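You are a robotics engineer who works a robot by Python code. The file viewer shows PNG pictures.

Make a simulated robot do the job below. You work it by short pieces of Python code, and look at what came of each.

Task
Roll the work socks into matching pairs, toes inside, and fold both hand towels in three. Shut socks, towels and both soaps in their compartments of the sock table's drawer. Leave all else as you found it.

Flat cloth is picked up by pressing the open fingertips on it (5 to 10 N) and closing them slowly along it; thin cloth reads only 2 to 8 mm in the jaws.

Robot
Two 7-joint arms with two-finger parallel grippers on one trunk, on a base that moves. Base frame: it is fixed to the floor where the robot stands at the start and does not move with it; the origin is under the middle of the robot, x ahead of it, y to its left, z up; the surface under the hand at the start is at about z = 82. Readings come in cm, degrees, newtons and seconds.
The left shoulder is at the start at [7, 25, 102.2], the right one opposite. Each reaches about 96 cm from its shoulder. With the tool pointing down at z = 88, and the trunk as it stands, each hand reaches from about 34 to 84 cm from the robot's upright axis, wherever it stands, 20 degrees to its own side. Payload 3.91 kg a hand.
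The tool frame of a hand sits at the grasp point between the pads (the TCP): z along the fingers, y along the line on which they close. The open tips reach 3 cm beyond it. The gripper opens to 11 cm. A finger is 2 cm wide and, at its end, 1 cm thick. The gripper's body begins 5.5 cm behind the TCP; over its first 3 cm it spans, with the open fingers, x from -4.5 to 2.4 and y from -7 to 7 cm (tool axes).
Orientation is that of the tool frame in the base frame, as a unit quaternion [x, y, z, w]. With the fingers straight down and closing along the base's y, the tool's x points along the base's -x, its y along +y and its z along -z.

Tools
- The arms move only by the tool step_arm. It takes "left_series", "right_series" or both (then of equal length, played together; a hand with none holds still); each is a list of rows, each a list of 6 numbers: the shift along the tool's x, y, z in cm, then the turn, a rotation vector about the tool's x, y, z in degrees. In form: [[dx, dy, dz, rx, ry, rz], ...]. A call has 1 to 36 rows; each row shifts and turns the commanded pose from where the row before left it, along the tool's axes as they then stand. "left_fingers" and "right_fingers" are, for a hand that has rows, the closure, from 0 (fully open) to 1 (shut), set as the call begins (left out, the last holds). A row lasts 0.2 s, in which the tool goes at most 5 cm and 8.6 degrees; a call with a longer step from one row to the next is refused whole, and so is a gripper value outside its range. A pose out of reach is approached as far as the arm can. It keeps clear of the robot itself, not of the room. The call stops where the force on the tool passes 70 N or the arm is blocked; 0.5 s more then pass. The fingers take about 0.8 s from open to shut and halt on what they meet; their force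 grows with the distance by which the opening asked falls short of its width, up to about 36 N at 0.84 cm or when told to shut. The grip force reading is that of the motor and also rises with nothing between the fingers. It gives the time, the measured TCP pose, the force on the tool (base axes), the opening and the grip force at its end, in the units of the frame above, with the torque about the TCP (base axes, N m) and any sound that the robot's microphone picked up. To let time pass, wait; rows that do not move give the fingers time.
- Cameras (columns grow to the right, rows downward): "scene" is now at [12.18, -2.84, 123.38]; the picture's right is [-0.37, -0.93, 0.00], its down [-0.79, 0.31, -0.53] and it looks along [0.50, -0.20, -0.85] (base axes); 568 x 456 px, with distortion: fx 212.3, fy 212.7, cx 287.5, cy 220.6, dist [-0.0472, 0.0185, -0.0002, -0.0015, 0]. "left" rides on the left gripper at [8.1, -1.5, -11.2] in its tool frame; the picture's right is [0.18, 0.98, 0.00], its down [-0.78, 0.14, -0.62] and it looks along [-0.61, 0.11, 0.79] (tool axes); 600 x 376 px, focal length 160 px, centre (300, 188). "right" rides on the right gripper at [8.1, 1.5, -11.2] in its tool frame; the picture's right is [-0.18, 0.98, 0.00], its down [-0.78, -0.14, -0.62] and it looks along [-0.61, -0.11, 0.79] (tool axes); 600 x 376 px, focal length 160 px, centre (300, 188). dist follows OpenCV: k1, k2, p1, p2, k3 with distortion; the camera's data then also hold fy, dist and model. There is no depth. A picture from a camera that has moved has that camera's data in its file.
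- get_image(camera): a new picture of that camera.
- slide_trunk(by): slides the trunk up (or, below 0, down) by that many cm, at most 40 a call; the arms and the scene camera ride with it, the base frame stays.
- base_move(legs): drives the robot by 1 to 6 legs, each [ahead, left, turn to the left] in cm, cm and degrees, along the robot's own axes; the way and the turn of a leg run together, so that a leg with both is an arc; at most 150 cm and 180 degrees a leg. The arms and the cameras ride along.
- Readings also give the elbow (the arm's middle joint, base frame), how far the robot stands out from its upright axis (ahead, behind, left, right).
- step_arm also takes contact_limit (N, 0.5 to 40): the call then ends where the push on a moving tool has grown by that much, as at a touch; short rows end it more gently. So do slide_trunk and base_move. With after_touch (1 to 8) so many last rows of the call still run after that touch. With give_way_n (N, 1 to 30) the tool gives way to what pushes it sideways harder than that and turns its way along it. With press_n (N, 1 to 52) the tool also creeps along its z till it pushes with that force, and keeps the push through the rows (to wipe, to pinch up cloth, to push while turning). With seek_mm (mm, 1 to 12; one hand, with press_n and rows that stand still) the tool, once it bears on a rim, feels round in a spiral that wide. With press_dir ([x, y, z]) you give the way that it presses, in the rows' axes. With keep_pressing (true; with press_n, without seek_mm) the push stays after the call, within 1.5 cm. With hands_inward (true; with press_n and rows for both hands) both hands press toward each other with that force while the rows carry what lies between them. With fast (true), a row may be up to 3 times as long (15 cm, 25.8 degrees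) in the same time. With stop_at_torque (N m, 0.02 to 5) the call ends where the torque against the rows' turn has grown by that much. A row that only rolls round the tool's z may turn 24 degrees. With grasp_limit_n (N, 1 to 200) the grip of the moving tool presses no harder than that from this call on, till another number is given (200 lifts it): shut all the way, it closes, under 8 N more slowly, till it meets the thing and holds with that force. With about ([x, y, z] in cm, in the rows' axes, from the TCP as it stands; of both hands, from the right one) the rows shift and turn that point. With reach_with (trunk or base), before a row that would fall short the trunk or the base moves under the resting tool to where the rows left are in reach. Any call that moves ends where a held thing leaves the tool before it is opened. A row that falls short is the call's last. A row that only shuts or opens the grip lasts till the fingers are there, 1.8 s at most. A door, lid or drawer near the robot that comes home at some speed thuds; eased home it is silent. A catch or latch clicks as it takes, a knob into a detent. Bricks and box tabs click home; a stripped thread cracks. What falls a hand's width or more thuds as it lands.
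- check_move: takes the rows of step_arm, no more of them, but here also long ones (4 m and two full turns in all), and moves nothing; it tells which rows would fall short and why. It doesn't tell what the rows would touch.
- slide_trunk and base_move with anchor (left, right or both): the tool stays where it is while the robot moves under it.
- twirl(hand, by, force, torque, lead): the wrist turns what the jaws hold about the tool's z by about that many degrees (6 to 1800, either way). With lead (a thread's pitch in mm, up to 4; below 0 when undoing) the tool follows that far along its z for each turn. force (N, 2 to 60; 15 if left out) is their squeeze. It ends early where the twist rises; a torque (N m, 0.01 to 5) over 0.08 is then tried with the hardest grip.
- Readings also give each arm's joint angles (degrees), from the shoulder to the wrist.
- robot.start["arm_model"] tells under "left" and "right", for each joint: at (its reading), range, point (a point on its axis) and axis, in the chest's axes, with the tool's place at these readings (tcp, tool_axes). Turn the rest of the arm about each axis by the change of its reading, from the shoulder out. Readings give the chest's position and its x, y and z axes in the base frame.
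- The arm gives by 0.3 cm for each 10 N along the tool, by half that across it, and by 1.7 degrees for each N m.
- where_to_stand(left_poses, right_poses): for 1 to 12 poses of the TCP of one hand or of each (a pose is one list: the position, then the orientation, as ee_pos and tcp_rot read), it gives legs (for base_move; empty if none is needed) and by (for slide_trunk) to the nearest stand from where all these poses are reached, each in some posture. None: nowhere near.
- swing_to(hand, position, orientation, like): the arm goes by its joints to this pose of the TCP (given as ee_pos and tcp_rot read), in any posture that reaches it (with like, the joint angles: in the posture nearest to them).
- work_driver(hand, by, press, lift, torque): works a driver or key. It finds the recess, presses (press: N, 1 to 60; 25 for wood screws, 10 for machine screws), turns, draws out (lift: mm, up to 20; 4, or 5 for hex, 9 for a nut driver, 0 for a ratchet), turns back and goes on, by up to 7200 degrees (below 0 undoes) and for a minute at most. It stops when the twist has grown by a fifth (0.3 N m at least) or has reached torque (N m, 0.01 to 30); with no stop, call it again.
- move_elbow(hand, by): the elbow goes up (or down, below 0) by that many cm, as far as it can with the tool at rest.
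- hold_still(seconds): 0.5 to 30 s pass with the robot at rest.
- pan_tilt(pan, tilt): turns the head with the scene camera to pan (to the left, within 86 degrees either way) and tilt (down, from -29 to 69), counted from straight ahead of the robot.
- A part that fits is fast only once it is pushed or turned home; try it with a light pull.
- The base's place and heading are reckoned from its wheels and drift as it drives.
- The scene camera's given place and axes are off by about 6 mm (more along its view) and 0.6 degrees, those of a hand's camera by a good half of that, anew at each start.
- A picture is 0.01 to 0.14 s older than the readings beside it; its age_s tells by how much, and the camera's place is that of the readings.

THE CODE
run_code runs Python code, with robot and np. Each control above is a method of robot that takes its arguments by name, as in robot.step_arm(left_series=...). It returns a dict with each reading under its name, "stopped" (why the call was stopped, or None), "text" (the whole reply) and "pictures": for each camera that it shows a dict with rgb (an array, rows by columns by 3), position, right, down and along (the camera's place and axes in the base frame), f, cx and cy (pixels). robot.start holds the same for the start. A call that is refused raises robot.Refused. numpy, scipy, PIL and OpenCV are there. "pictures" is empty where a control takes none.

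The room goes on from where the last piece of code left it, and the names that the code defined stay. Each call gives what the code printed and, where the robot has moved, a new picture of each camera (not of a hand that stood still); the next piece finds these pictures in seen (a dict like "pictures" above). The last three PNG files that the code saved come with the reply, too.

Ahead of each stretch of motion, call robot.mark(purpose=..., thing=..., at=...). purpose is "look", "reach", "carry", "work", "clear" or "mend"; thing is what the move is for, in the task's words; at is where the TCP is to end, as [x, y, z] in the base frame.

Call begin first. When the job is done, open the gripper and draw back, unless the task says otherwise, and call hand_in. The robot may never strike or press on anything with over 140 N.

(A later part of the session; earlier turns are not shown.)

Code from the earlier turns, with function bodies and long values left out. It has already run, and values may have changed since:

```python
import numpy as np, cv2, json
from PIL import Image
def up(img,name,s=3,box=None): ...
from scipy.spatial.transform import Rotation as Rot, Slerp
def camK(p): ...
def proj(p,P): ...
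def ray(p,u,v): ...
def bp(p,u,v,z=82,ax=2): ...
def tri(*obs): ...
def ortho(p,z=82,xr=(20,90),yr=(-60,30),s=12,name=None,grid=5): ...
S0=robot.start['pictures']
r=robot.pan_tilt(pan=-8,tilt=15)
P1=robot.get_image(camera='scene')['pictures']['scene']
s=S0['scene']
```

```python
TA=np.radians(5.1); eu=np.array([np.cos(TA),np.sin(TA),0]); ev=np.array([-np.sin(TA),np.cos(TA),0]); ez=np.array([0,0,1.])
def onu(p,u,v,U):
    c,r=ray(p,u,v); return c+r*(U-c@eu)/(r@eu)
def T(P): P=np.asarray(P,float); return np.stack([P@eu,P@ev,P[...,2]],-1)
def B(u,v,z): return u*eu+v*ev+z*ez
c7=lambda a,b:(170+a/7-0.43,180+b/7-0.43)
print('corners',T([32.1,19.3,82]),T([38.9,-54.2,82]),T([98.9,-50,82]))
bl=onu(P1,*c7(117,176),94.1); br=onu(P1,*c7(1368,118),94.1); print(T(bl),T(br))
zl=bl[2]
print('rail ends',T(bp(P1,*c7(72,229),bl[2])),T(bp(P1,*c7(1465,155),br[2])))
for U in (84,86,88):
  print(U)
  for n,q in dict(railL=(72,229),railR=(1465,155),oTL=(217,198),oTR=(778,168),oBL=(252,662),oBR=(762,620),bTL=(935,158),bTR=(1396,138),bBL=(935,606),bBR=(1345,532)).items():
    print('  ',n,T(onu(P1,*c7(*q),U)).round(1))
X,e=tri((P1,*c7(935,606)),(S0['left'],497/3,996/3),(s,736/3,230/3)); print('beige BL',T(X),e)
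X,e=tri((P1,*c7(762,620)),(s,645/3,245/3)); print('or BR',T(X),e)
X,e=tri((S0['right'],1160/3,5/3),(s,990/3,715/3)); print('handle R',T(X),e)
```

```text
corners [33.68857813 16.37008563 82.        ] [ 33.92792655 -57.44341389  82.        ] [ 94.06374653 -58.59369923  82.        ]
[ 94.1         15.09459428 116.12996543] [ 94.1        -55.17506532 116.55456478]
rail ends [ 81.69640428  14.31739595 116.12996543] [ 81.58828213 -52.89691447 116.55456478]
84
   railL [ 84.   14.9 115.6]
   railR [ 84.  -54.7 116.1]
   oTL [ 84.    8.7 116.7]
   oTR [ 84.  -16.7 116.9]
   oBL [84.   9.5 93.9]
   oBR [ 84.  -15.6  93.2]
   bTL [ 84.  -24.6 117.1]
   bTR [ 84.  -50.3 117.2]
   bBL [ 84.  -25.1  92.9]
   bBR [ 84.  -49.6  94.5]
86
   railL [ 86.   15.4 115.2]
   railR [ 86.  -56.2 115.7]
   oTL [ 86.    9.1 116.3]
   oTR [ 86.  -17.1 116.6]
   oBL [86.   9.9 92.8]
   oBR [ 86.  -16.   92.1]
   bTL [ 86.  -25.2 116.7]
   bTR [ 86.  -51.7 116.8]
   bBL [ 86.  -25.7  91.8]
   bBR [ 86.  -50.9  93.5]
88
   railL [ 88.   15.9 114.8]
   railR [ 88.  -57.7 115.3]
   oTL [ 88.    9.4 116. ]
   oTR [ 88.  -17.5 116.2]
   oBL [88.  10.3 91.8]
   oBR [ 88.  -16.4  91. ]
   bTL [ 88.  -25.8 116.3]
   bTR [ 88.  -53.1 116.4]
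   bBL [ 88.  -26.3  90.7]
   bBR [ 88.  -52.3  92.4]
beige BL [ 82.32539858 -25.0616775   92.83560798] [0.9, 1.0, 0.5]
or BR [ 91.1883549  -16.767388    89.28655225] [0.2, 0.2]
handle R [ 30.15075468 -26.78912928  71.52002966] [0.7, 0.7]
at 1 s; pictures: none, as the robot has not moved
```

```python
for U in (34,35,36):
    print(U,{n:T(onu(s,a/3,b/3,U)).round(1).tolist() for n,(a,b) in dict(dl=(572,877),dr=(1190,583),towL=(672,790),towR=(822,730),sokL=(958,660),sokR=(1078,615),soapL=(1110,594),soapR=(1195,560),hL=(856,735),hR=(970,686)).items()})
print('wheel',bp(S0['right'],1110/3,68/3,0),bp(S0['right'],1110/3,68/3,10))
AM=robot.start['arm_model']
def fk(h,q,chest=None,Rc=None):
    m=AM[h]; R=np.eye(3); t=np.zeros(3); pts=[]; axs=[]
    for i in range(7):
        a=np.array(m['axis'][i]); a=a/np.linalg.norm(a); p=np.array(m['point'][i])
        pts.append(R@p+t); axs.append(R@a)
        Ri=Rot.from_rotvec(a*np.radians(q[i]-m['at'][i])).as_matrix()
        t=R@(p-Ri@p)+t; R=R@Ri
    tcp=R@np.array(m['tcp'])+t; Rt=R@np.array(m['tool_axes']).T
    pts=np.array(pts); axs=np.array(axs)
    if chest is not None:
        tcp=Rc@tcp+chest; Rt=Rc@Rt; pts=pts@Rc.T+chest; axs=axs@Rc.T
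    return tcp,Rt,pts,axs
def ik(h,pos,R,q0,chest,Rc,it=150,elz=None):
    q=np.array(q0,float); lo,hi=np.array(AM[h]['range']).T
    for k in range(it):
        p,Rt,pts,axs=fk(h,q,chest,Rc)
        e=np.r_[pos-p,20*Rot.from_matrix(R@Rt.T).as_rotvec()]
        if np.linalg.norm(e)<0.02: break
        J=np.vstack([np.cross(axs,p-pts).T,20*axs.T])
        free=np.ones(7)
        for _ in range(3):
            Jf=J*free; dq=Jf.T@np.linalg.solve(Jf@Jf.T+4*np.eye(6),e)
            bad=((q<=lo+1.01)&(dq<0))|((q>=hi-1.01)&(dq>0))
            if not bad.any(): break
            free[bad]=0
        dq=np.degrees(dq); dq*=min(1,10/max(1e-9,abs(dq).max()))
        q=np.clip(q+dq,lo+1,hi-1)
    return q,np.linalg.norm(e),pts
st=dict(robot.start)
print(fk('left',st['left_joint angles'],np.array(st['chest position']),np.array(st['chest axes']).T)[0])
up(s['rgb'],'s.png',7,(150,160,420,320))
```

```text
34 {'dl': [34.0, 11.8, 70.1], 'dr': [34.0, -53.2, 72.5], 'towL': [34.0, 1.2, 77.5], 'towR': [34.0, -11.3, 76.5], 'sokL': [34.0, -24.0, 78.1], 'sokR': [34.0, -37.2, 76.6], 'soapL': [34.0, -40.4, 77.9], 'soapR': [34.0, -51.2, 77.1], 'hL': [34.0, -14.4, 72.7], 'hR': [34.0, -26.2, 72.1]}
35 {'dl': [35.0, 12.5, 67.7], 'dr': [35.0, -55.4, 70.2], 'towL': [35.0, 1.4, 75.5], 'towR': [35.0, -11.6, 74.3], 'sokL': [35.0, -24.9, 76.1], 'sokR': [35.0, -38.7, 74.5], 'soapL': [35.0, -42.0, 75.8], 'soapR': [35.0, -53.3, 75.0], 'hL': [35.0, -14.8, 70.4], 'hR': [35.0, -27.2, 69.8]}
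36 {'dl': [36.0, 13.2, 65.3], 'dr': [36.0, -57.6, 67.9], 'towL': [36.0, 1.6, 73.4], 'towR': [36.0, -12.0, 72.2], 'sokL': [36.0, -25.8, 74.1], 'sokR': [36.0, -40.2, 72.3], 'soapL': [36.0, -43.6, 73.7], 'soapR': [36.0, -55.5, 72.9], 'hL': [36.0, -15.3, 68.1], 'hR': [36.0, -28.2, 67.4]}
wheel [28.01086984 -2.57069389  0.        ] [28.75935795 -5.89149914 10.        ]
[49.84921118  0.3192455  88.03579077]
at 1 s; pictures: s.png
```

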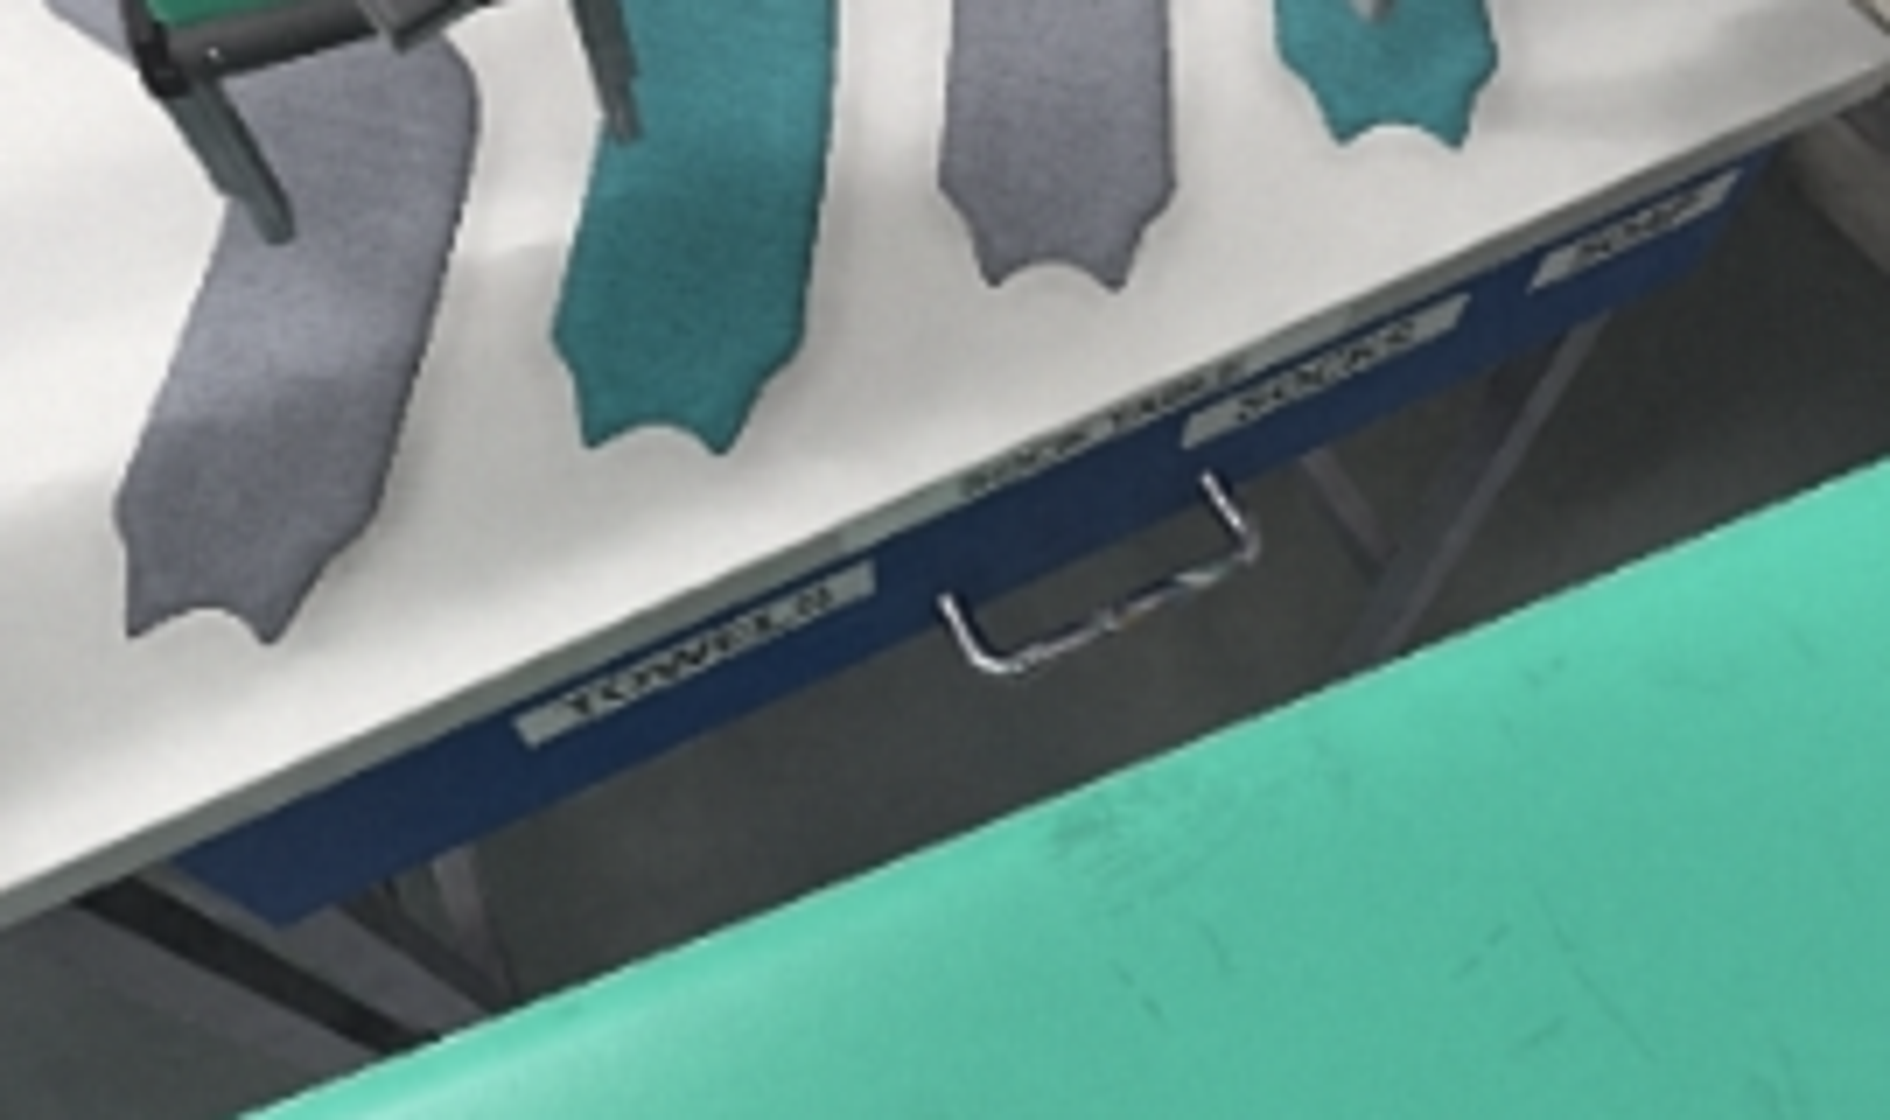

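```python
robot.mark(purpose="look",thing="room beside the sock table",at=[43.8,-37.9,90.5])
r=robot.pan_tilt(pan=-70,tilt=40)
P2=robot.get_image(camera='scene')['pictures']['scene']
up(P2['rgb'],'s.png',2.5)
```

```text
at 3 s; pictures: scene, s.png
```

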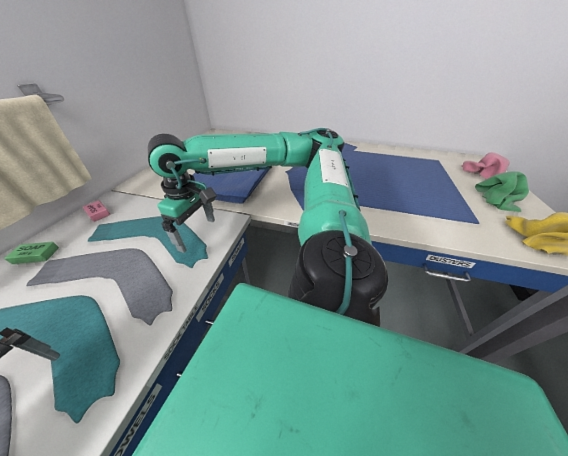

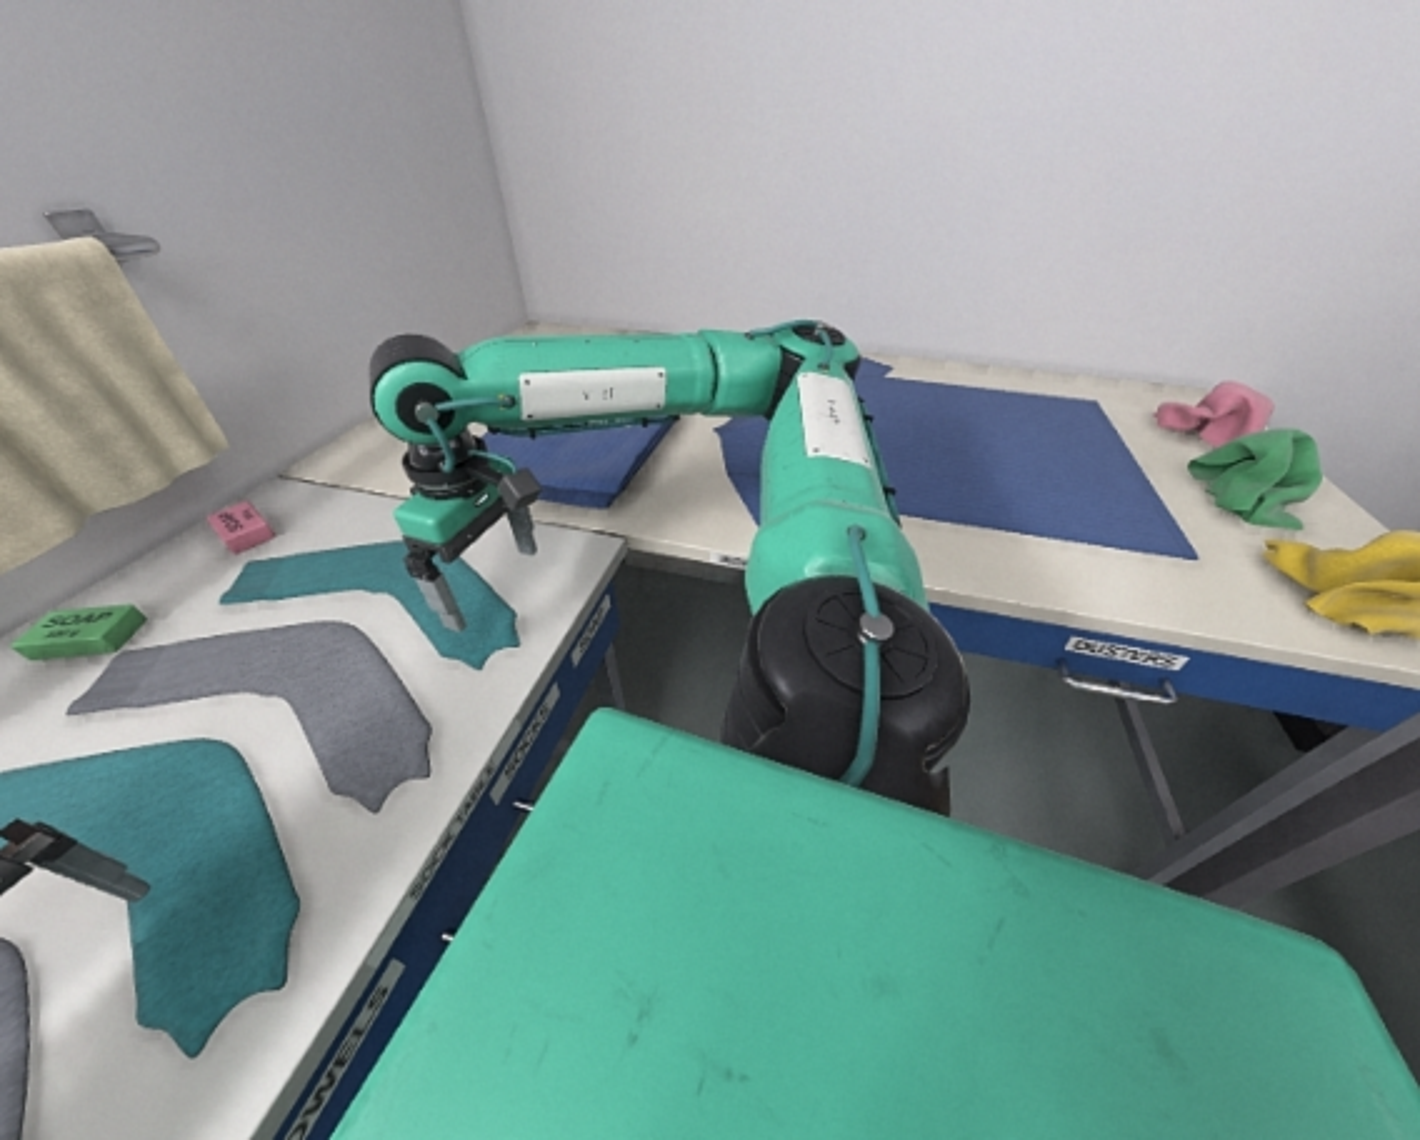

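```python
def upd(r,show=True):
    global st
    st={**st,**{k:v for k,v in r.items() if k not in('pictures',)}}
    if show: rep(r)
    return r
def cur(h): return np.array(st[h+'_ee_pos'],float),Rot.from_quat(st[h+'_tcp_rot']).as_matrix()
def rep(r):
    print('t',r.get('t'),'stopped',r.get('stopped'))
    for h in('left','right'):
        if h+'_ee_pos' in r:
            p,R=cur(h)
            print(' ',h,'T',T(p).round(2),'tip',T(p+3*R[:,2]).round(2),'z',T(R[:,2]).round(2),'y',T(R[:,1]).round(2),'F',r[h+'_ft_force'],'w',r[h+'_width'],'g',r[h+'_gripper_force'],'q',np.round(r[h+'_joint angles']).astype(int).tolist(),'el',T(r[h+'_elbow']).round(0))
    known=('t:','left_','right_','trunk travel','robot x','stands out','chest ','head pan')
    ex=[l for l in r['text'].split('\n') if not l.startswith(known)]
    if ex: print('  ',ex)
def snap(c='scene'): return robot.get_image(camera=c)['pictures'][c]
def orthoT(p,z=82,ur=(30,95),vr=(-60,20),s=14,name=None,grid=5):
    q=dict(p); q['position']=T(p['position'])
    for k in('right','down','along'): q[k]=T(p[k])
    return ortho(q,z,ur,vr,s,name,grid)
robot.mark(purpose="reach",thing="work socks",at=B(54,-19,100).round(1).tolist())
upd(robot.pan_tilt(pan=0,tilt=45),False)
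upd(robot.slide_trunk(by=12),False)
r=upd(robot.base_move(legs=[[5.0,-19.1,5.1]]))
print(r['robot x, y, heading'],r['chest position'])
A=dict(scene=snap(),left=snap('left'),right=snap('right'))
orthoT(A['scene'],name='o1.png');orthoT(A['left'],name='o2.png');orthoT(A['right'],name='o3.png');
```

```text
t 9.1 stopped None
  left T [ 54.2  -18.85  99.83] tip [ 54.2  -18.85  96.83] z [ 0. -0. -1.] y [ 0.  1. -0.] F [0.0, -0.1, 0.0] w 11.0 g 0.0 q [91, 20, -84, 106, 92, -96, 86] el [ 49.  18. 115.]
  right T [ 47.88 -56.94 102.46] tip [ 47.9  -56.92  99.46] z [ 0.01  0.01 -1.  ] y [0.   1.   0.01] F [-0.2, 0.2, 0.0] w 11.0 g 0.1 q [100, 78, -88, 125, -82, 98, -132] el [ 21. -83. 116.]
[5.91, -18.59, 5.5] [6.17, -18.66, 114.12]
at 9 s; pictures: scene, right, left, o1.png, o2.png, o3.png
```

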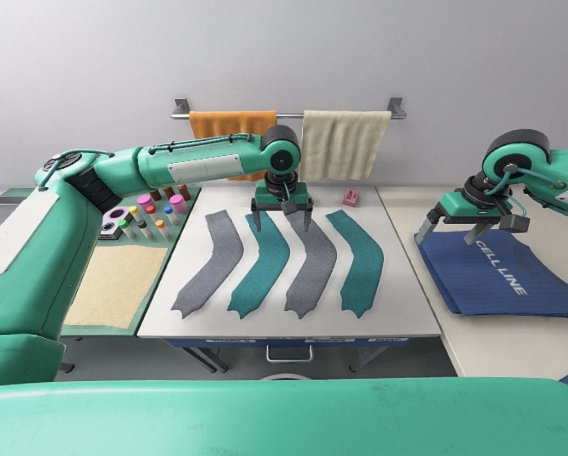

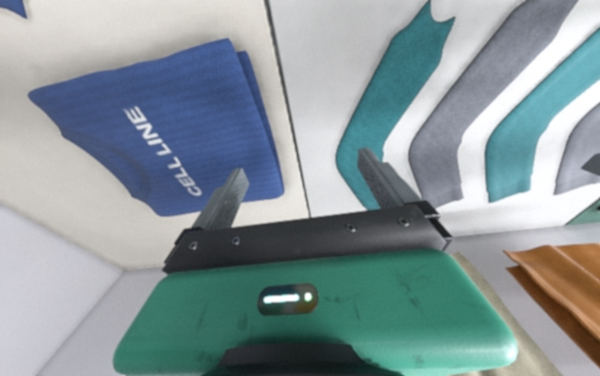

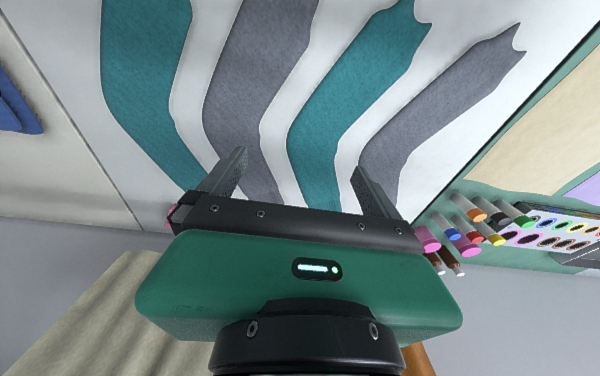

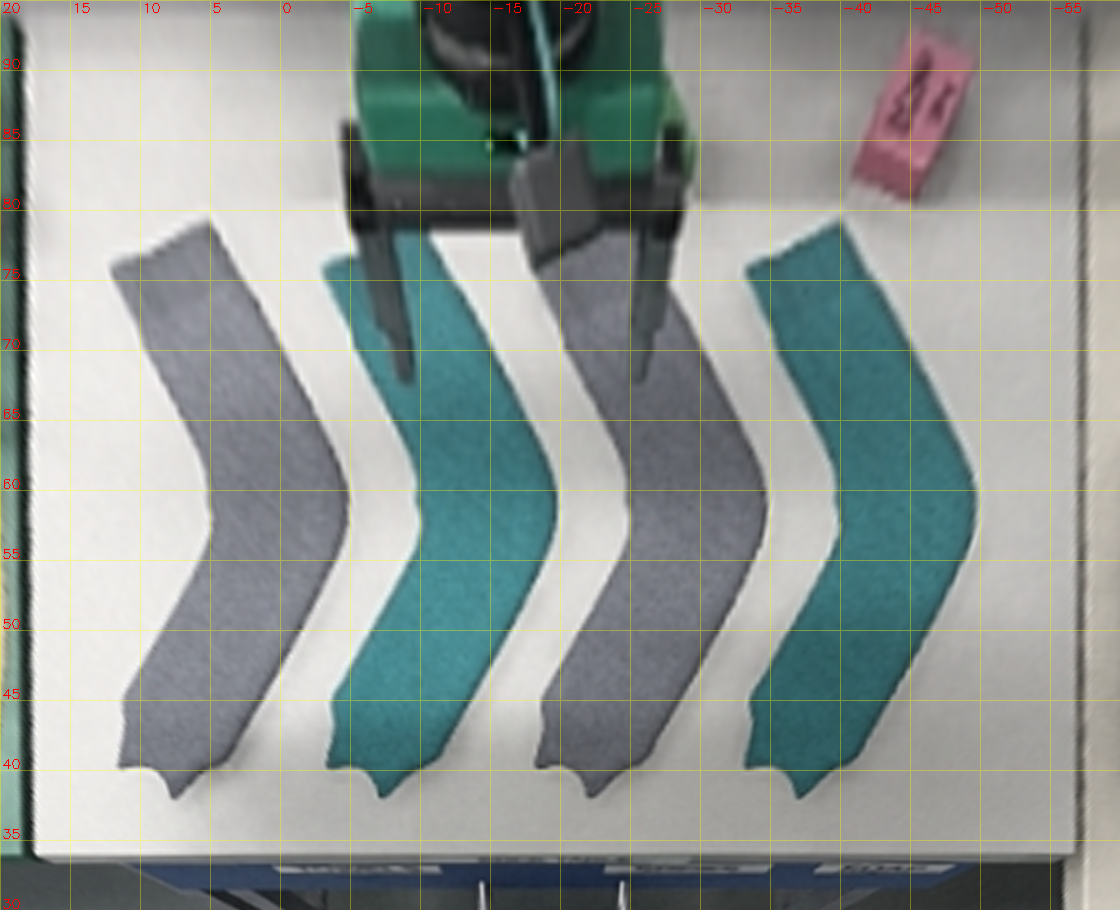

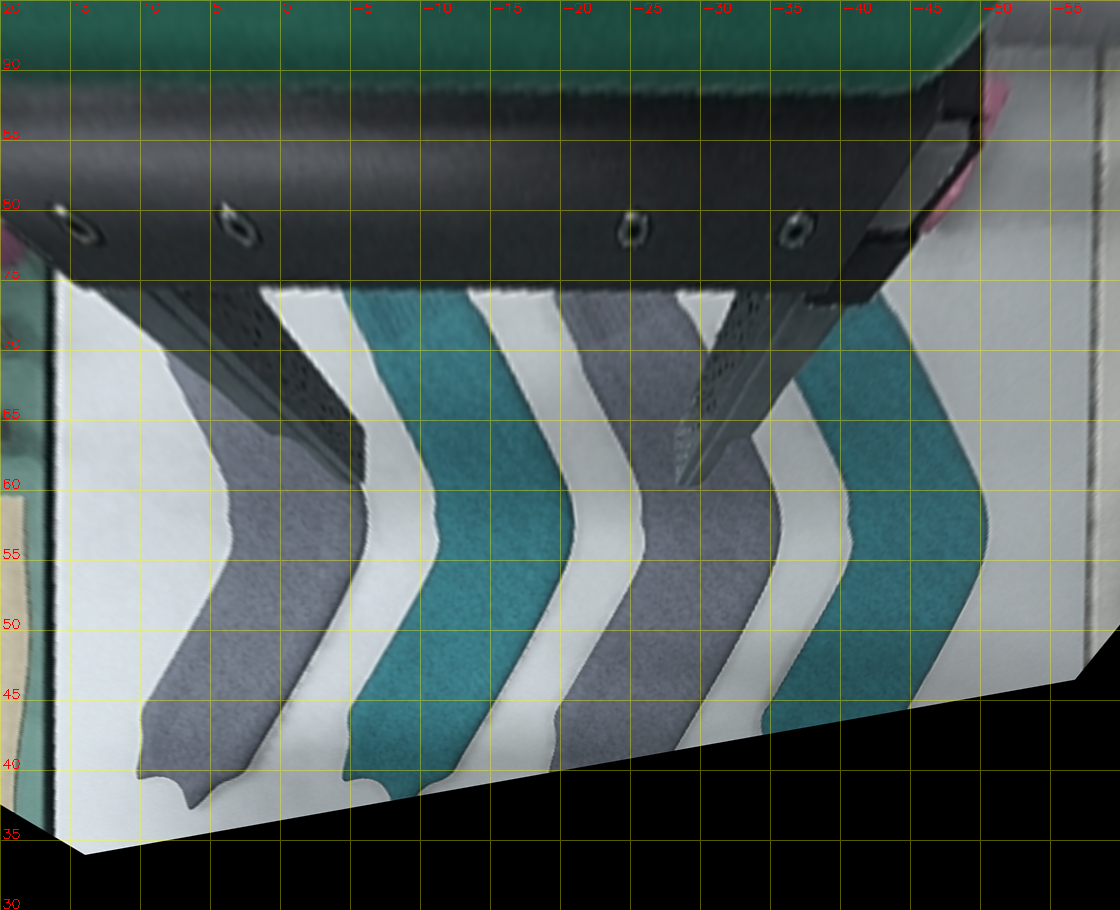

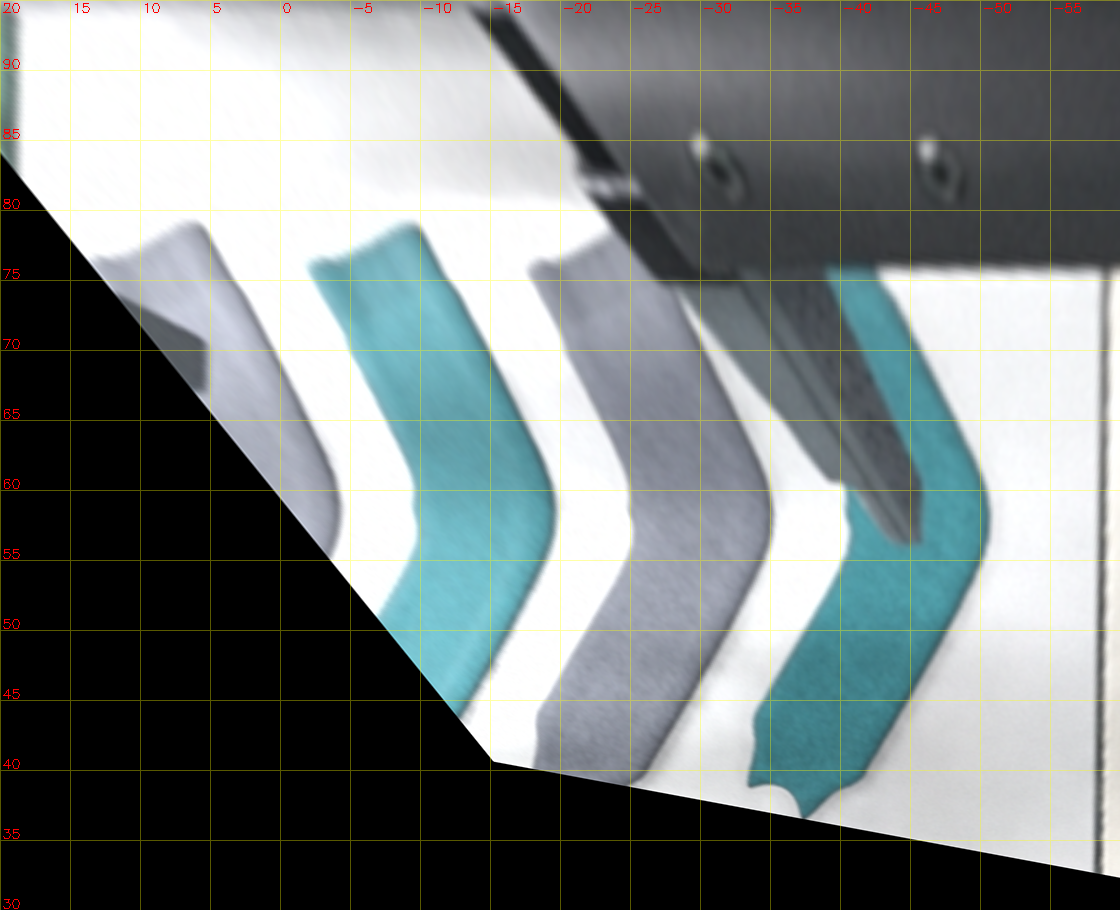

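```python
from scipy.optimize import least_squares
OBS=[]  # (pic,camname,station,pointname,uv)
def addo(p,cam,stn,d,conv):
    for n,(a,b) in d.items(): OBS.append((p,cam,stn,n,proj(p,conv(a,b))))
c0=lambda a,b:np.array([95-b/13,30-a/13,82.]); c1=lambda a,b:B(95-b/14,20-a/14,82.)
addo(S0['scene'],'scene',0,dict(h1L=(208,730),h1R=(261,753),h2L=(400,711),h2R=(452,735),h3L=(592,694),h3R=(643,716),h4L=(783,675),h4R=(836,698),c4L=(746,211),c4R=(832,156),FR=(1098,724),FL=(137,818)),c0)
addo(S0['left'],'left',0,dict(h1L=(217,738),h2L=(405,721),c4L=(756,240),c4R=(841,183)),c0)
addo(S0['right'],'right',0,dict(h3L=(585,703),h3R=(639,729),h4L=(789,686),h4R=(845,712),FR=(1121,743),c2L=(322,210)),c0)
addo(A['scene'],'scene',1,dict(h1L=(119,767),h1R=(174,798),h2L=(327,768),h2R=(382,798),h3L=(536,768),h3R=(591,799),h4L=(745,768),h4R=(799,799),c4L=(745,268),c4R=(841,219),c2L=(322,260),FR=(1075,853),FL=(35,855)),c1)
addo(A['left'],'left',1,dict(h1L=(137,777),h1R=(190,809),h2L=(343,779)),c1)
addo(A['right'],'right',1,dict(h4L=(749,785),h4R=(804,818),c2L=(306,262)),c1)
for n,(a,b) in dict(h2L=(787,1330),h2R=(860,1357),h3L=(1018,1259),h3R=(1091,1281),h4L=(1213,1198),h4R=(1286,1218),c4L=(1002,893),c4R=(1038,872),FR=(1571,1211)).items():
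    OBS.append((P1,'scene',0,n,np.array([a/3-0.33,b/3-0.33])))
for n,(a,b) in dict(h2L=(139,1025),h2R=(192,1058),h3L=(332,791),h3R=(376,813),h4L=(441,656),h4R=(478,669),c4L=(219,602),c4R=(247,561),FR=(627,540)).items():
    OBS.append((P2,'scene',0,n,np.array([a/2.5-0.3,b/2.5-0.3])))
def adj(p,e):
    q=dict(p); R=np.array([p['right'],p['down'],p['along']],float)
    q['position']=np.array(p['position'])+R.T@e[:3]
    R2=Rot.from_rotvec(np.radians(e[3:6])).as_matrix().T@R
    q['right'],q['down'],q['along']=R2; return q
names=sorted({o[3] for o in OBS}); pics=[]
for o in OBS:
    if not any(o[0] is p for p in pics): pics.append(o[0])
X0={n:[bp(o[0],*o[4]) for o in OBS if o[3]==n][0] for n in names}
ci=dict(scene=0,left=1,right=2)
def res(x):
    E=x[:18].reshape(3,6); od=x[18:21]; z=x[21]; XY=x[22:22+2*len(names)].reshape(-1,2); PE=x[22+2*len(names):].reshape(-1,6)
    out=[E[0]/[.35,.35,.6,.4,.4,.4],E[1]/[.2,.2,.3,.25,.25,.25],E[2]/[.2,.2,.3,.25,.25,.25],od/[.7,.7,.5],[(z-82)/0.6]]
    for i,p in enumerate(pics): out.append(PE[i]/([.05,.05,.05,.08,.08,.08] if 'dist' in p else [.2,.2,.2,.2,.2,.2]))
    for p,cam,stn,n,uv in OBS:
        X=np.r_[XY[names.index(n)],z+(0 if n[0]=='F' else 0.25)]
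        if stn==0: X=Rot.from_euler('z',od[2],degrees=True).apply(X)+np.r_[od[:2],0]
        i=[k for k,q in enumerate(pics) if q is p][0]
        out.append((proj(adj(p,E[ci[cam]]+PE[i]),X)-uv)/0.7)
    return np.concatenate(out)
x0=np.r_[np.zeros(21),82,np.concatenate([X0[n][:2] for n in names]),np.zeros(6*len(pics))]
sol=least_squares(res,x0); x=sol.x
print(np.sqrt(np.mean(sol.fun**2)),x[:18].reshape(3,6).round(2),x[18:22].round(2))
for n,xy in zip(names,x[22:22+2*len(names)].reshape(-1,2)): print(n,T(np.r_[xy,0])[:2].round(2))
CE={k:x[:18].reshape(3,6)[i] for k,i in ci.items()}
# overlay predicted fingertips
def mark(p,pts,name,s=4,box=None):
    im=Image.fromarray(p['rgb']); box=box or (0,0,im.width,im.height)
    im=np.array(im.crop(box).resize((int((box[2]-box[0])*s),int((box[3]-box[1])*s)),Image.BICUBIC))
    for P in pts:
        u,v=proj(p,P); cv2.circle(im,(int((u+.5-box[0])*s),int((v+.5-box[1])*s)),2,(255,0,0),-1)
    Image.fromarray(im).save(name)
def tips(h):
    p,R=cur(h); w=st[h+'_width']/2
    return [p+R@np.array([a,b*(w+c),3]) for a in(-1,1) for b in(-1,1) for c in(0,1)]
mark(adj(A['scene'],CE['scene']),tips('left')+tips('right'),'s.png',5,(230,170,520,270))
mark(adj(A['left'],CE['left']),tips('left'),'l.png',5,(180,120,420,230))
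mark(adj(A['right'],CE['right']),tips('right'),'r.png',5,(180,120,420,230))
```

```text
3.6675341311969105 [[ 0.97 -0.49  0.44  0.31  0.12  0.04]
 [-1.    0.89 -0.5  -0.13  0.49  0.01]
 [ 0.69  0.63  0.56 -0.03 -0.33  0.14]] [-4.000e-02 -2.400e-01 -3.000e-01  8.343e+01]
FL [34.08 15.15]
FR [ 34.4  -57.27]
c2L [75.98 -4.5 ]
c4L [ 74.35 -34.9 ]
c4R [ 77.88 -41.4 ]
h1L [40.14  8.9 ]
h1R [38.    5.28]
h2L [40.3  -5.87]
h2R [38.14 -7.23]
h3L [ 40.43 -19.64]
h3R [ 38.38 -22.79]
h4L [ 40.49 -33.93]
h4R [ 38.27 -37.47]
at 9 s; pictures: s.png, l.png, r.png
```

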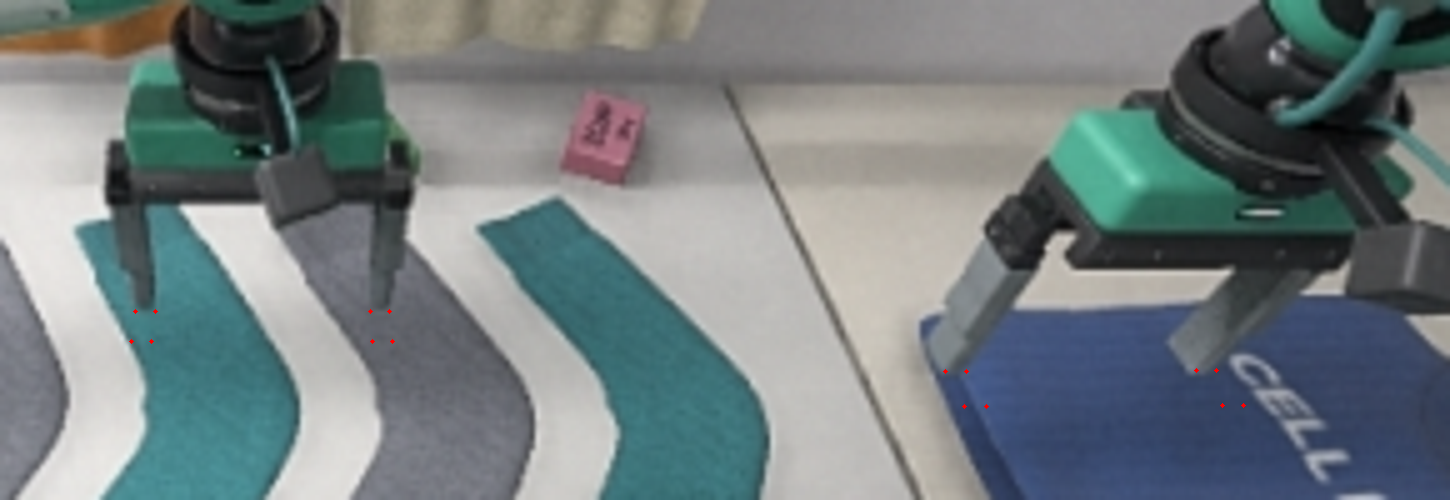

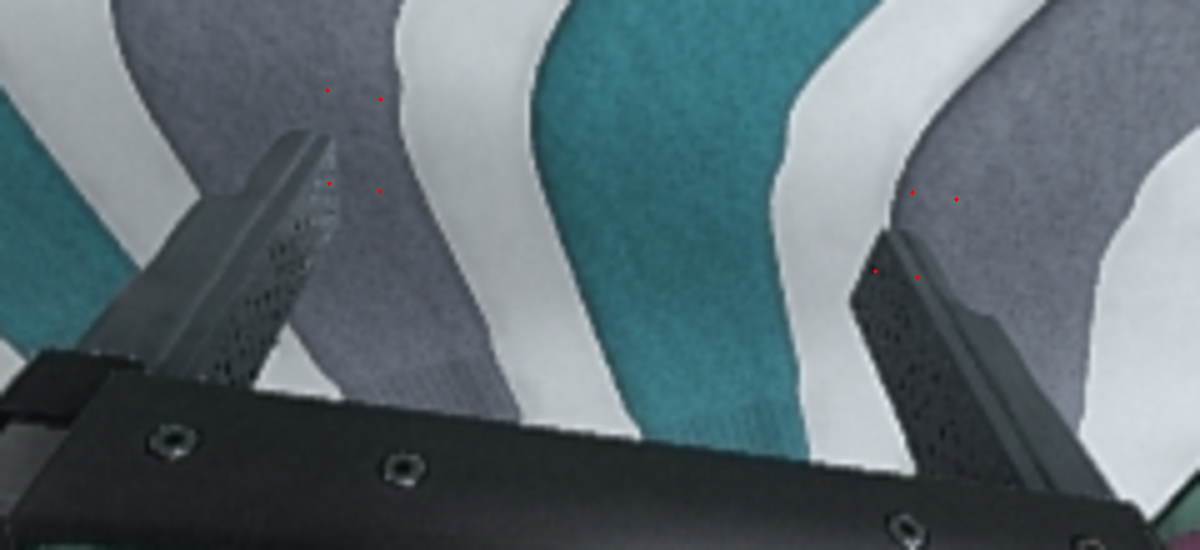

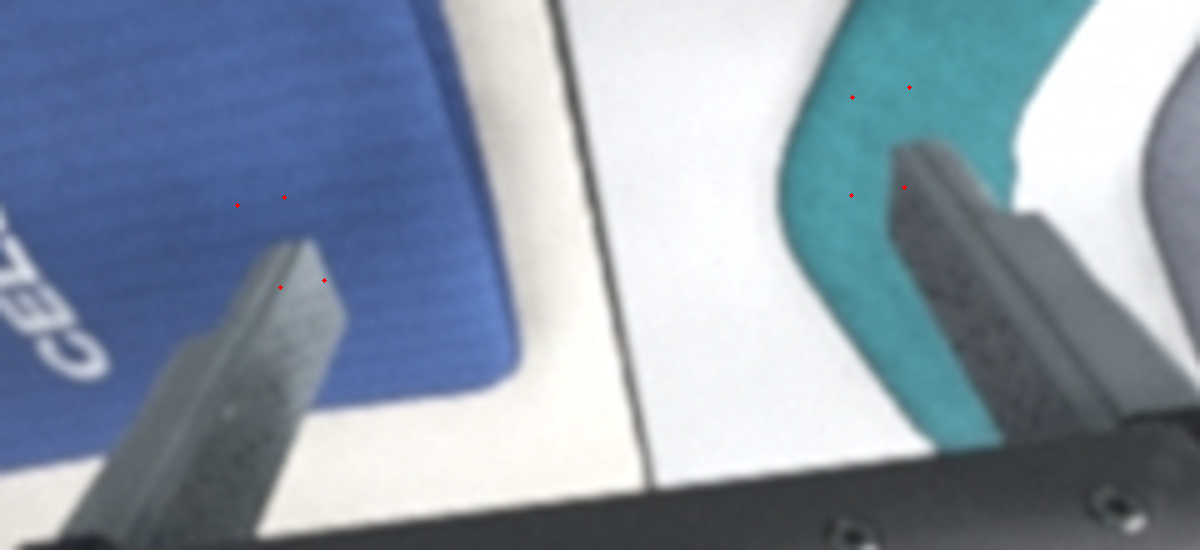

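```python
rr=sol.fun[22+6*len(pics):].reshape(-1,2)*0.7
for o,e in zip(OBS,rr): print(o[1],o[2],o[3],o[4].round(1),e.round(1),T(bp(o[0],*o[4],82.2)).round(2)[:2])
print(sol.status,sol.nfev)
mark(A['scene'],tips('left')+tips('right'),'s.png',5,(230,170,520,270))
mark(A['left'],tips('left'),'l.png',5,(180,120,420,230))
mark(A['right'],tips('right'),'r.png',5,(180,120,420,230))
```

```text
scene 0 h1L [168.6 250.4] [ 0.8 -2. ] [39.8  10.42]
scene 0 h1R [188.8 251.2] [ 0.1 -1.4] [37.69  6.54]
scene 0 h2L [234.  223.4] [ 2.4 -2.4] [39.94 -4.35]
scene 0 h2R [253.1 224.4] [-7.6  1.7] [37.76 -8.15]
scene 0 h3L [291.6 200.4] [-0.4 -1.6] [ 39.93 -19.1 ]
scene 0 h3R [309.  200.8] [-2.1 -0.6] [ 37.91 -22.84]
scene 0 h4L [341.1 180.1] [-0.4 -1.1] [ 40.08 -33.79]
scene 0 h4R [357.8 180.6] [-0.8 -0.3] [ 37.97 -37.68]
scene 0 c4L [282.8 111.4] [2.7 1. ] [ 75.7  -34.13]
scene 0 c4R [295.6 101.7] [2.  1.3] [ 79.31 -41.06]
scene 0 FR [422.4 166.4] [0.9 0.3] [ 34.2  -57.48]
scene 0 FL [143.1 289.6] [-0.7 -1.1] [33.57 16.43]
left 0 h1L [491.1  43.5] [1.  0.9] [39.29  9.68]
left 0 h2L [308.4  21. ] [-1.7 -0.1] [39.31 -4.67]
left 0 c4L [135.7 251.3] [0.1 0. ] [ 73.36 -34.5 ]
left 0 c4R [111.  259.4] [ 0.2 -0.3] [ 77.11 -41.33]
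right 0 h3L [513.6  78. ] [-2.4  0. ] [ 39.36 -18.79]
right 0 h3R [478.5  63. ] [ 2.9 -0.2] [ 37.02 -22.71]
right 0 h4L [356.4 120.7] [-1.3  0.9] [ 39.26 -34.38]
right 0 h4R [318.1 109.9] [ 1.  -0.3] [ 36.91 -38.45]
right 0 FR [138.  124.2] [-0.1  0.5] [ 32.69 -59.17]
right 0 c2L [508.2 252.2] [ 0.  -0.6] [78.53 -2.18]
scene 1 h1L [170.5 309.4] [1.6 1.1] [40.13 11.39]
scene 1 h1R [182.4 318.3] [1. 1.] [37.93  7.48]
scene 1 h2L [226.8 310.3] [3.5 0.1] [40.06 -3.41]
scene 1 h2R [240.6 318.8] [-6.4  0.3] [37.93 -7.33]
scene 1 h3L [284.2 310.4] [ 0.7 -0.5] [ 40.06 -18.29]
scene 1 h3R [299.7 319.1] [-2.1 -1. ] [ 37.85 -22.2 ]
scene 1 h4L [341.6 310. ] [-0.3 -0.9] [ 40.06 -33.16]
scene 1 h4R [358.2 318.5] [-1.2 -0.6] [ 37.85 -37.  ]
scene 1 c4L [324.8 215. ] [2.5 1.4] [ 75.65 -33.16]
scene 1 c4R [341.3 208.7] [1.9 1.1] [ 79.13 -39.99]
scene 1 c2L [244.8 214.1] [-0.4 -0.6] [76.22 -3.06]
scene 1 FR [441.7 333.3] [ 0.8 -0. ] [ 34.01 -56.65]
scene 1 FL [136.3 335. ] [0.3 1.4] [33.87 17.37]
left 1 h1L [525.8  52. ] [ 0.4 -0.7] [39.55 10.  ]
left 1 h1R [519.6  22. ] [0.9 0.5] [37.28  6.24]
left 1 h2L [431.2  24.3] [-1.7  0.5] [39.4  -4.61]
right 1 h4L [453.8  17.7] [-0.2  0.2] [ 38.93 -33.64]
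right 1 h4R [4.285e+02 1.000e-01] [1.  0.3] [ 36.59 -37.54]
right 1 c2L [528.3 190.6] [-0.4 -0.2] [76.06 -2.19]
scene 0 h2L [262. 443.] [ 6.4 -2.1] [40.55 -4.24]
scene 0 h2R [286.3 452. ] [-8.1  2.7] [38.38 -8.2 ]
scene 0 h3L [339.  419.3] [ 1.1 -0.8] [ 40.67 -19.25]
scene 0 h3R [363.3 426.7] [-2.6 -0.3] [ 38.5 -23.2]
scene 0 h4L [404. 399.] [-0.7 -0.2] [ 40.78 -34.33]
scene 0 h4R [428.3 405.7] [-1.8  0.3] [ 38.53 -38.27]
scene 0 c4L [333.7 297.3] [2.3 2.7] [ 77.31 -35.07]
scene 0 c4R [345.7 290.3] [2.  1.4] [ 80.35 -41.58]
scene 0 FR [523.3 403.3] [1.8 1. ] [ 34.73 -57.89]
scene 0 h2L [ 55.3 409.7] [ 1.2 11. ] [44.1  -5.77]
scene 0 h2R [ 76.5 422.9] [  2.3 -10.4] [39.45 -5.42]
scene 0 h3L [132.5 316.1] [2.2 9.8] [ 44.49 -20.75]
scene 0 h3R [150.1 324.9] [  4.6 -10.9] [ 39.55 -20.24]
scene 0 h4L [176.1 262.1] [4.1 7.4] [ 44.78 -35.65]
scene 0 h4R [190.9 267.3] [ 5.5 -6.6] [ 40.03 -35.24]
scene 0 c4L [ 87.3 240.5] [-5.7 -1. ] [ 75.28 -35.43]
scene 0 c4R [ 98.5 224.1] [-4.8 -1. ] [ 78.85 -42.04]
scene 0 FR [250.5 215.7] [-7.4  1.6] [ 33.43 -58.77]
2 6
at 9 s; pictures: s.png, l.png, r.png
```

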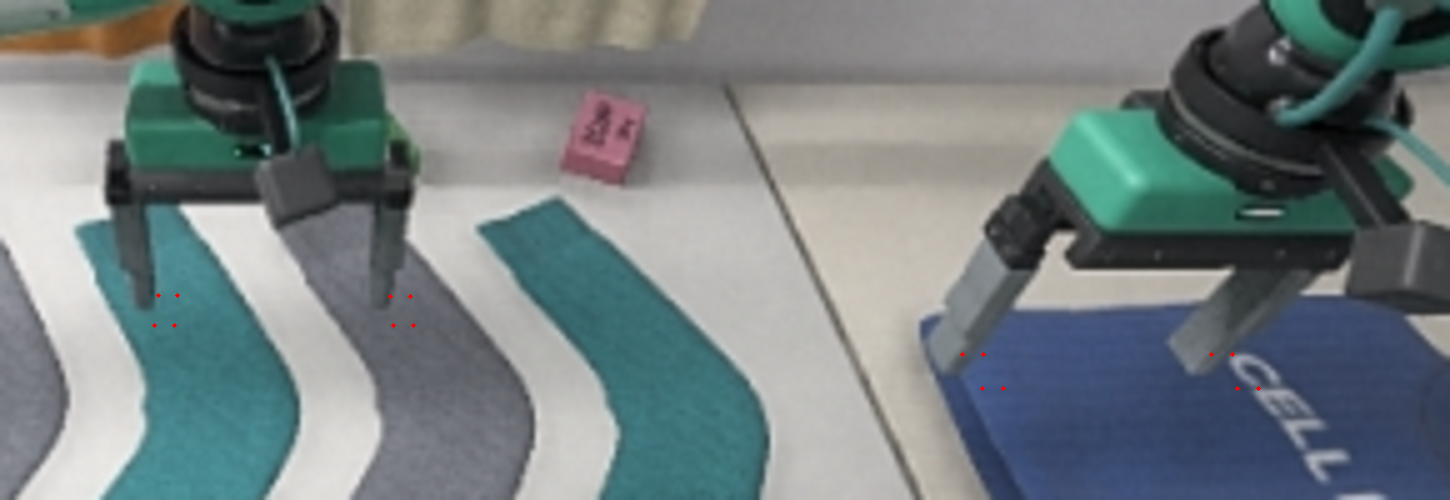

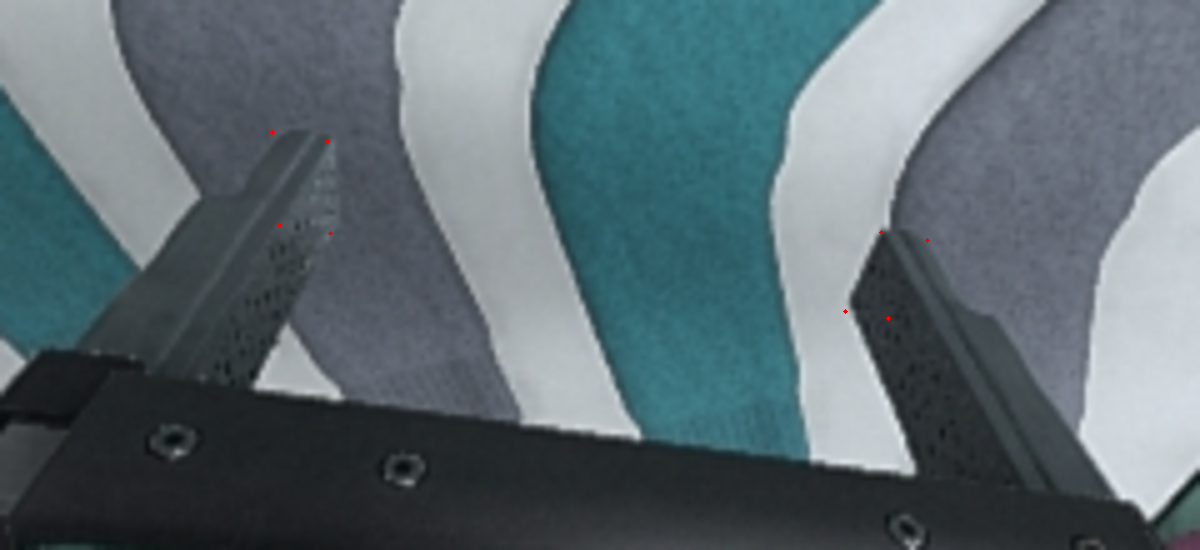

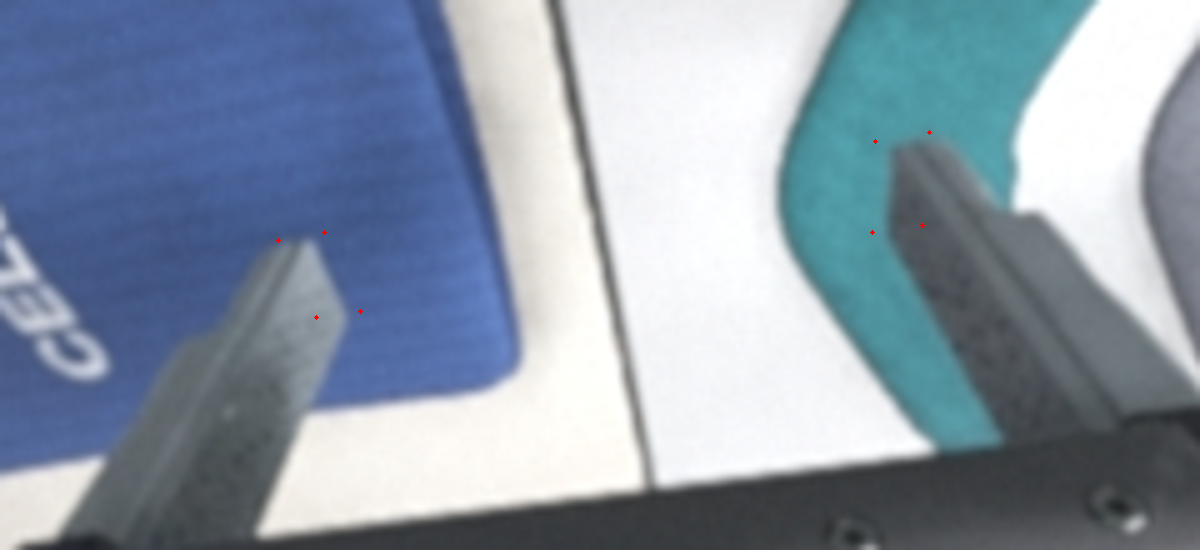

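```python
OBS=[o for o in OBS if not (o[0] is P2 and o[3][0]=='h')]
for n,(a,b) in dict(h2L=(192,1058),h3L=(376,813),h4L=(478,669)).items(): OBS.append((P2,'scene',0,n,np.array([a/2.5-0.3,b/2.5-0.3])))
FT=[]
def tp(h,l): p,R=cur(h); return p+R@np.array(l,float)
for h,l,(a,b) in [('left',(0.9,6,3),(145,309)),('left',(0.9,-6,3),(380,306)),('right',(0.9,6,3),(950,375)),('right',(0.9,-6,3),(1200,373))]:
    FT.append((A['scene'],'scene',tp(h,l),np.array([230+a/5-.5,170+b/5-.5]),1.2))
for h,l,(a,b) in [('left',(0.95,-5.5,3),(333,136)),('left',(-0.95,-5.5,3),(337,230)),('left',(0.95,5.5,3),(885,230)),('left',(-0.95,5.5,3),(851,302)),('right',(0.95,-5.5,3),(313,238)),('right',(-0.95,-5.5,3),(347,317)),('right',(0.95,5.5,3),(891,150)),('right',(-0.95,5.5,3),(889,238))]:
    FT.append((A[h],h,tp(h,l),np.array([180+a/5-.5,120+b/5-.5]),0.8))
def res2(x):
    E=x[:18].reshape(3,6)
    return np.concatenate([res(x)]+[(proj(adj(p,E[ci[c]]),X)-uv)/sg for p,c,X,uv,sg in FT])
sol=least_squares(res2,x0); x=sol.x
print(np.sqrt(np.mean(sol.fun**2)),x[:18].reshape(3,6).round(2),x[18:22].round(2))
for n,xy in zip(names,x[22:22+2*len(names)].reshape(-1,2)): print(n,T(np.r_[xy,0])[:2].round(2))
print(x[22+2*len(names):].reshape(-1,6).round(2)); print(sol.fun[-24:].round(1))
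CE={k:x[:18].reshape(3,6)[i] for k,i in ci.items()}
def snap(c='scene'): return adj(robot.get_image(camera=c)['pictures'][c],CE[c])
ZT=x[21]
orthoT(adj(A['scene'],CE['scene']),ZT+0.25,name='o1.png');
```

```text
0.5422230549167938 [[ 0.46 -0.03 -0.89 -0.64  0.56  0.19]
 [-0.14  0.12 -0.08 -0.    0.16 -0.03]
 [ 0.02 -0.16  0.75  0.27 -0.14 -0.2 ]] [-2.000e-02 -5.200e-01  6.000e-02  8.175e+01]
FL [33.17 16.97]
FR [ 32.83 -58.33]
c2L [75.3  -4.17]
c4L [ 74.51 -34.75]
c4R [ 77.98 -41.51]
h1L [39.26 10.61]
h1R [37.03  6.77]
h2L [39.27 -4.23]
h2R [37.   -8.13]
h3L [ 39.12 -19.3 ]
h3R [ 36.88 -23.08]
h4L [ 39.09 -34.27]
h4R [ 36.79 -38.14]
[[-0.    0.02 -0.   -0.04  0.    0.05]
 [ 0.08  0.05 -0.14  0.01  0.08 -0.05]
 [-0.04 -0.23  0.15  0.16  0.04 -0.14]
 [ 0.01 -0.    0.    0.01  0.01 -0.03]
 [ 0.14  0.02 -0.06  0.01  0.15 -0.01]
 [-0.09 -0.01 -0.01  0.05 -0.19  0.09]
 [ 0.01  0.    0.   -0.02  0.02 -0.02]
 [-0.02 -0.01 -0.01  0.03 -0.05  0.03]]
[ 0.4  0.5  0.3  0.9  0.8 -0.7  0.3 -0.6  0.3  0.6 -0.2 -1.1 -0.4 -0.
 -0.5  0.6  0.2  0.6  0.7  0.3 -0.  -0.6 -0.5  0. ]
at 9 s; pictures: o1.png
```

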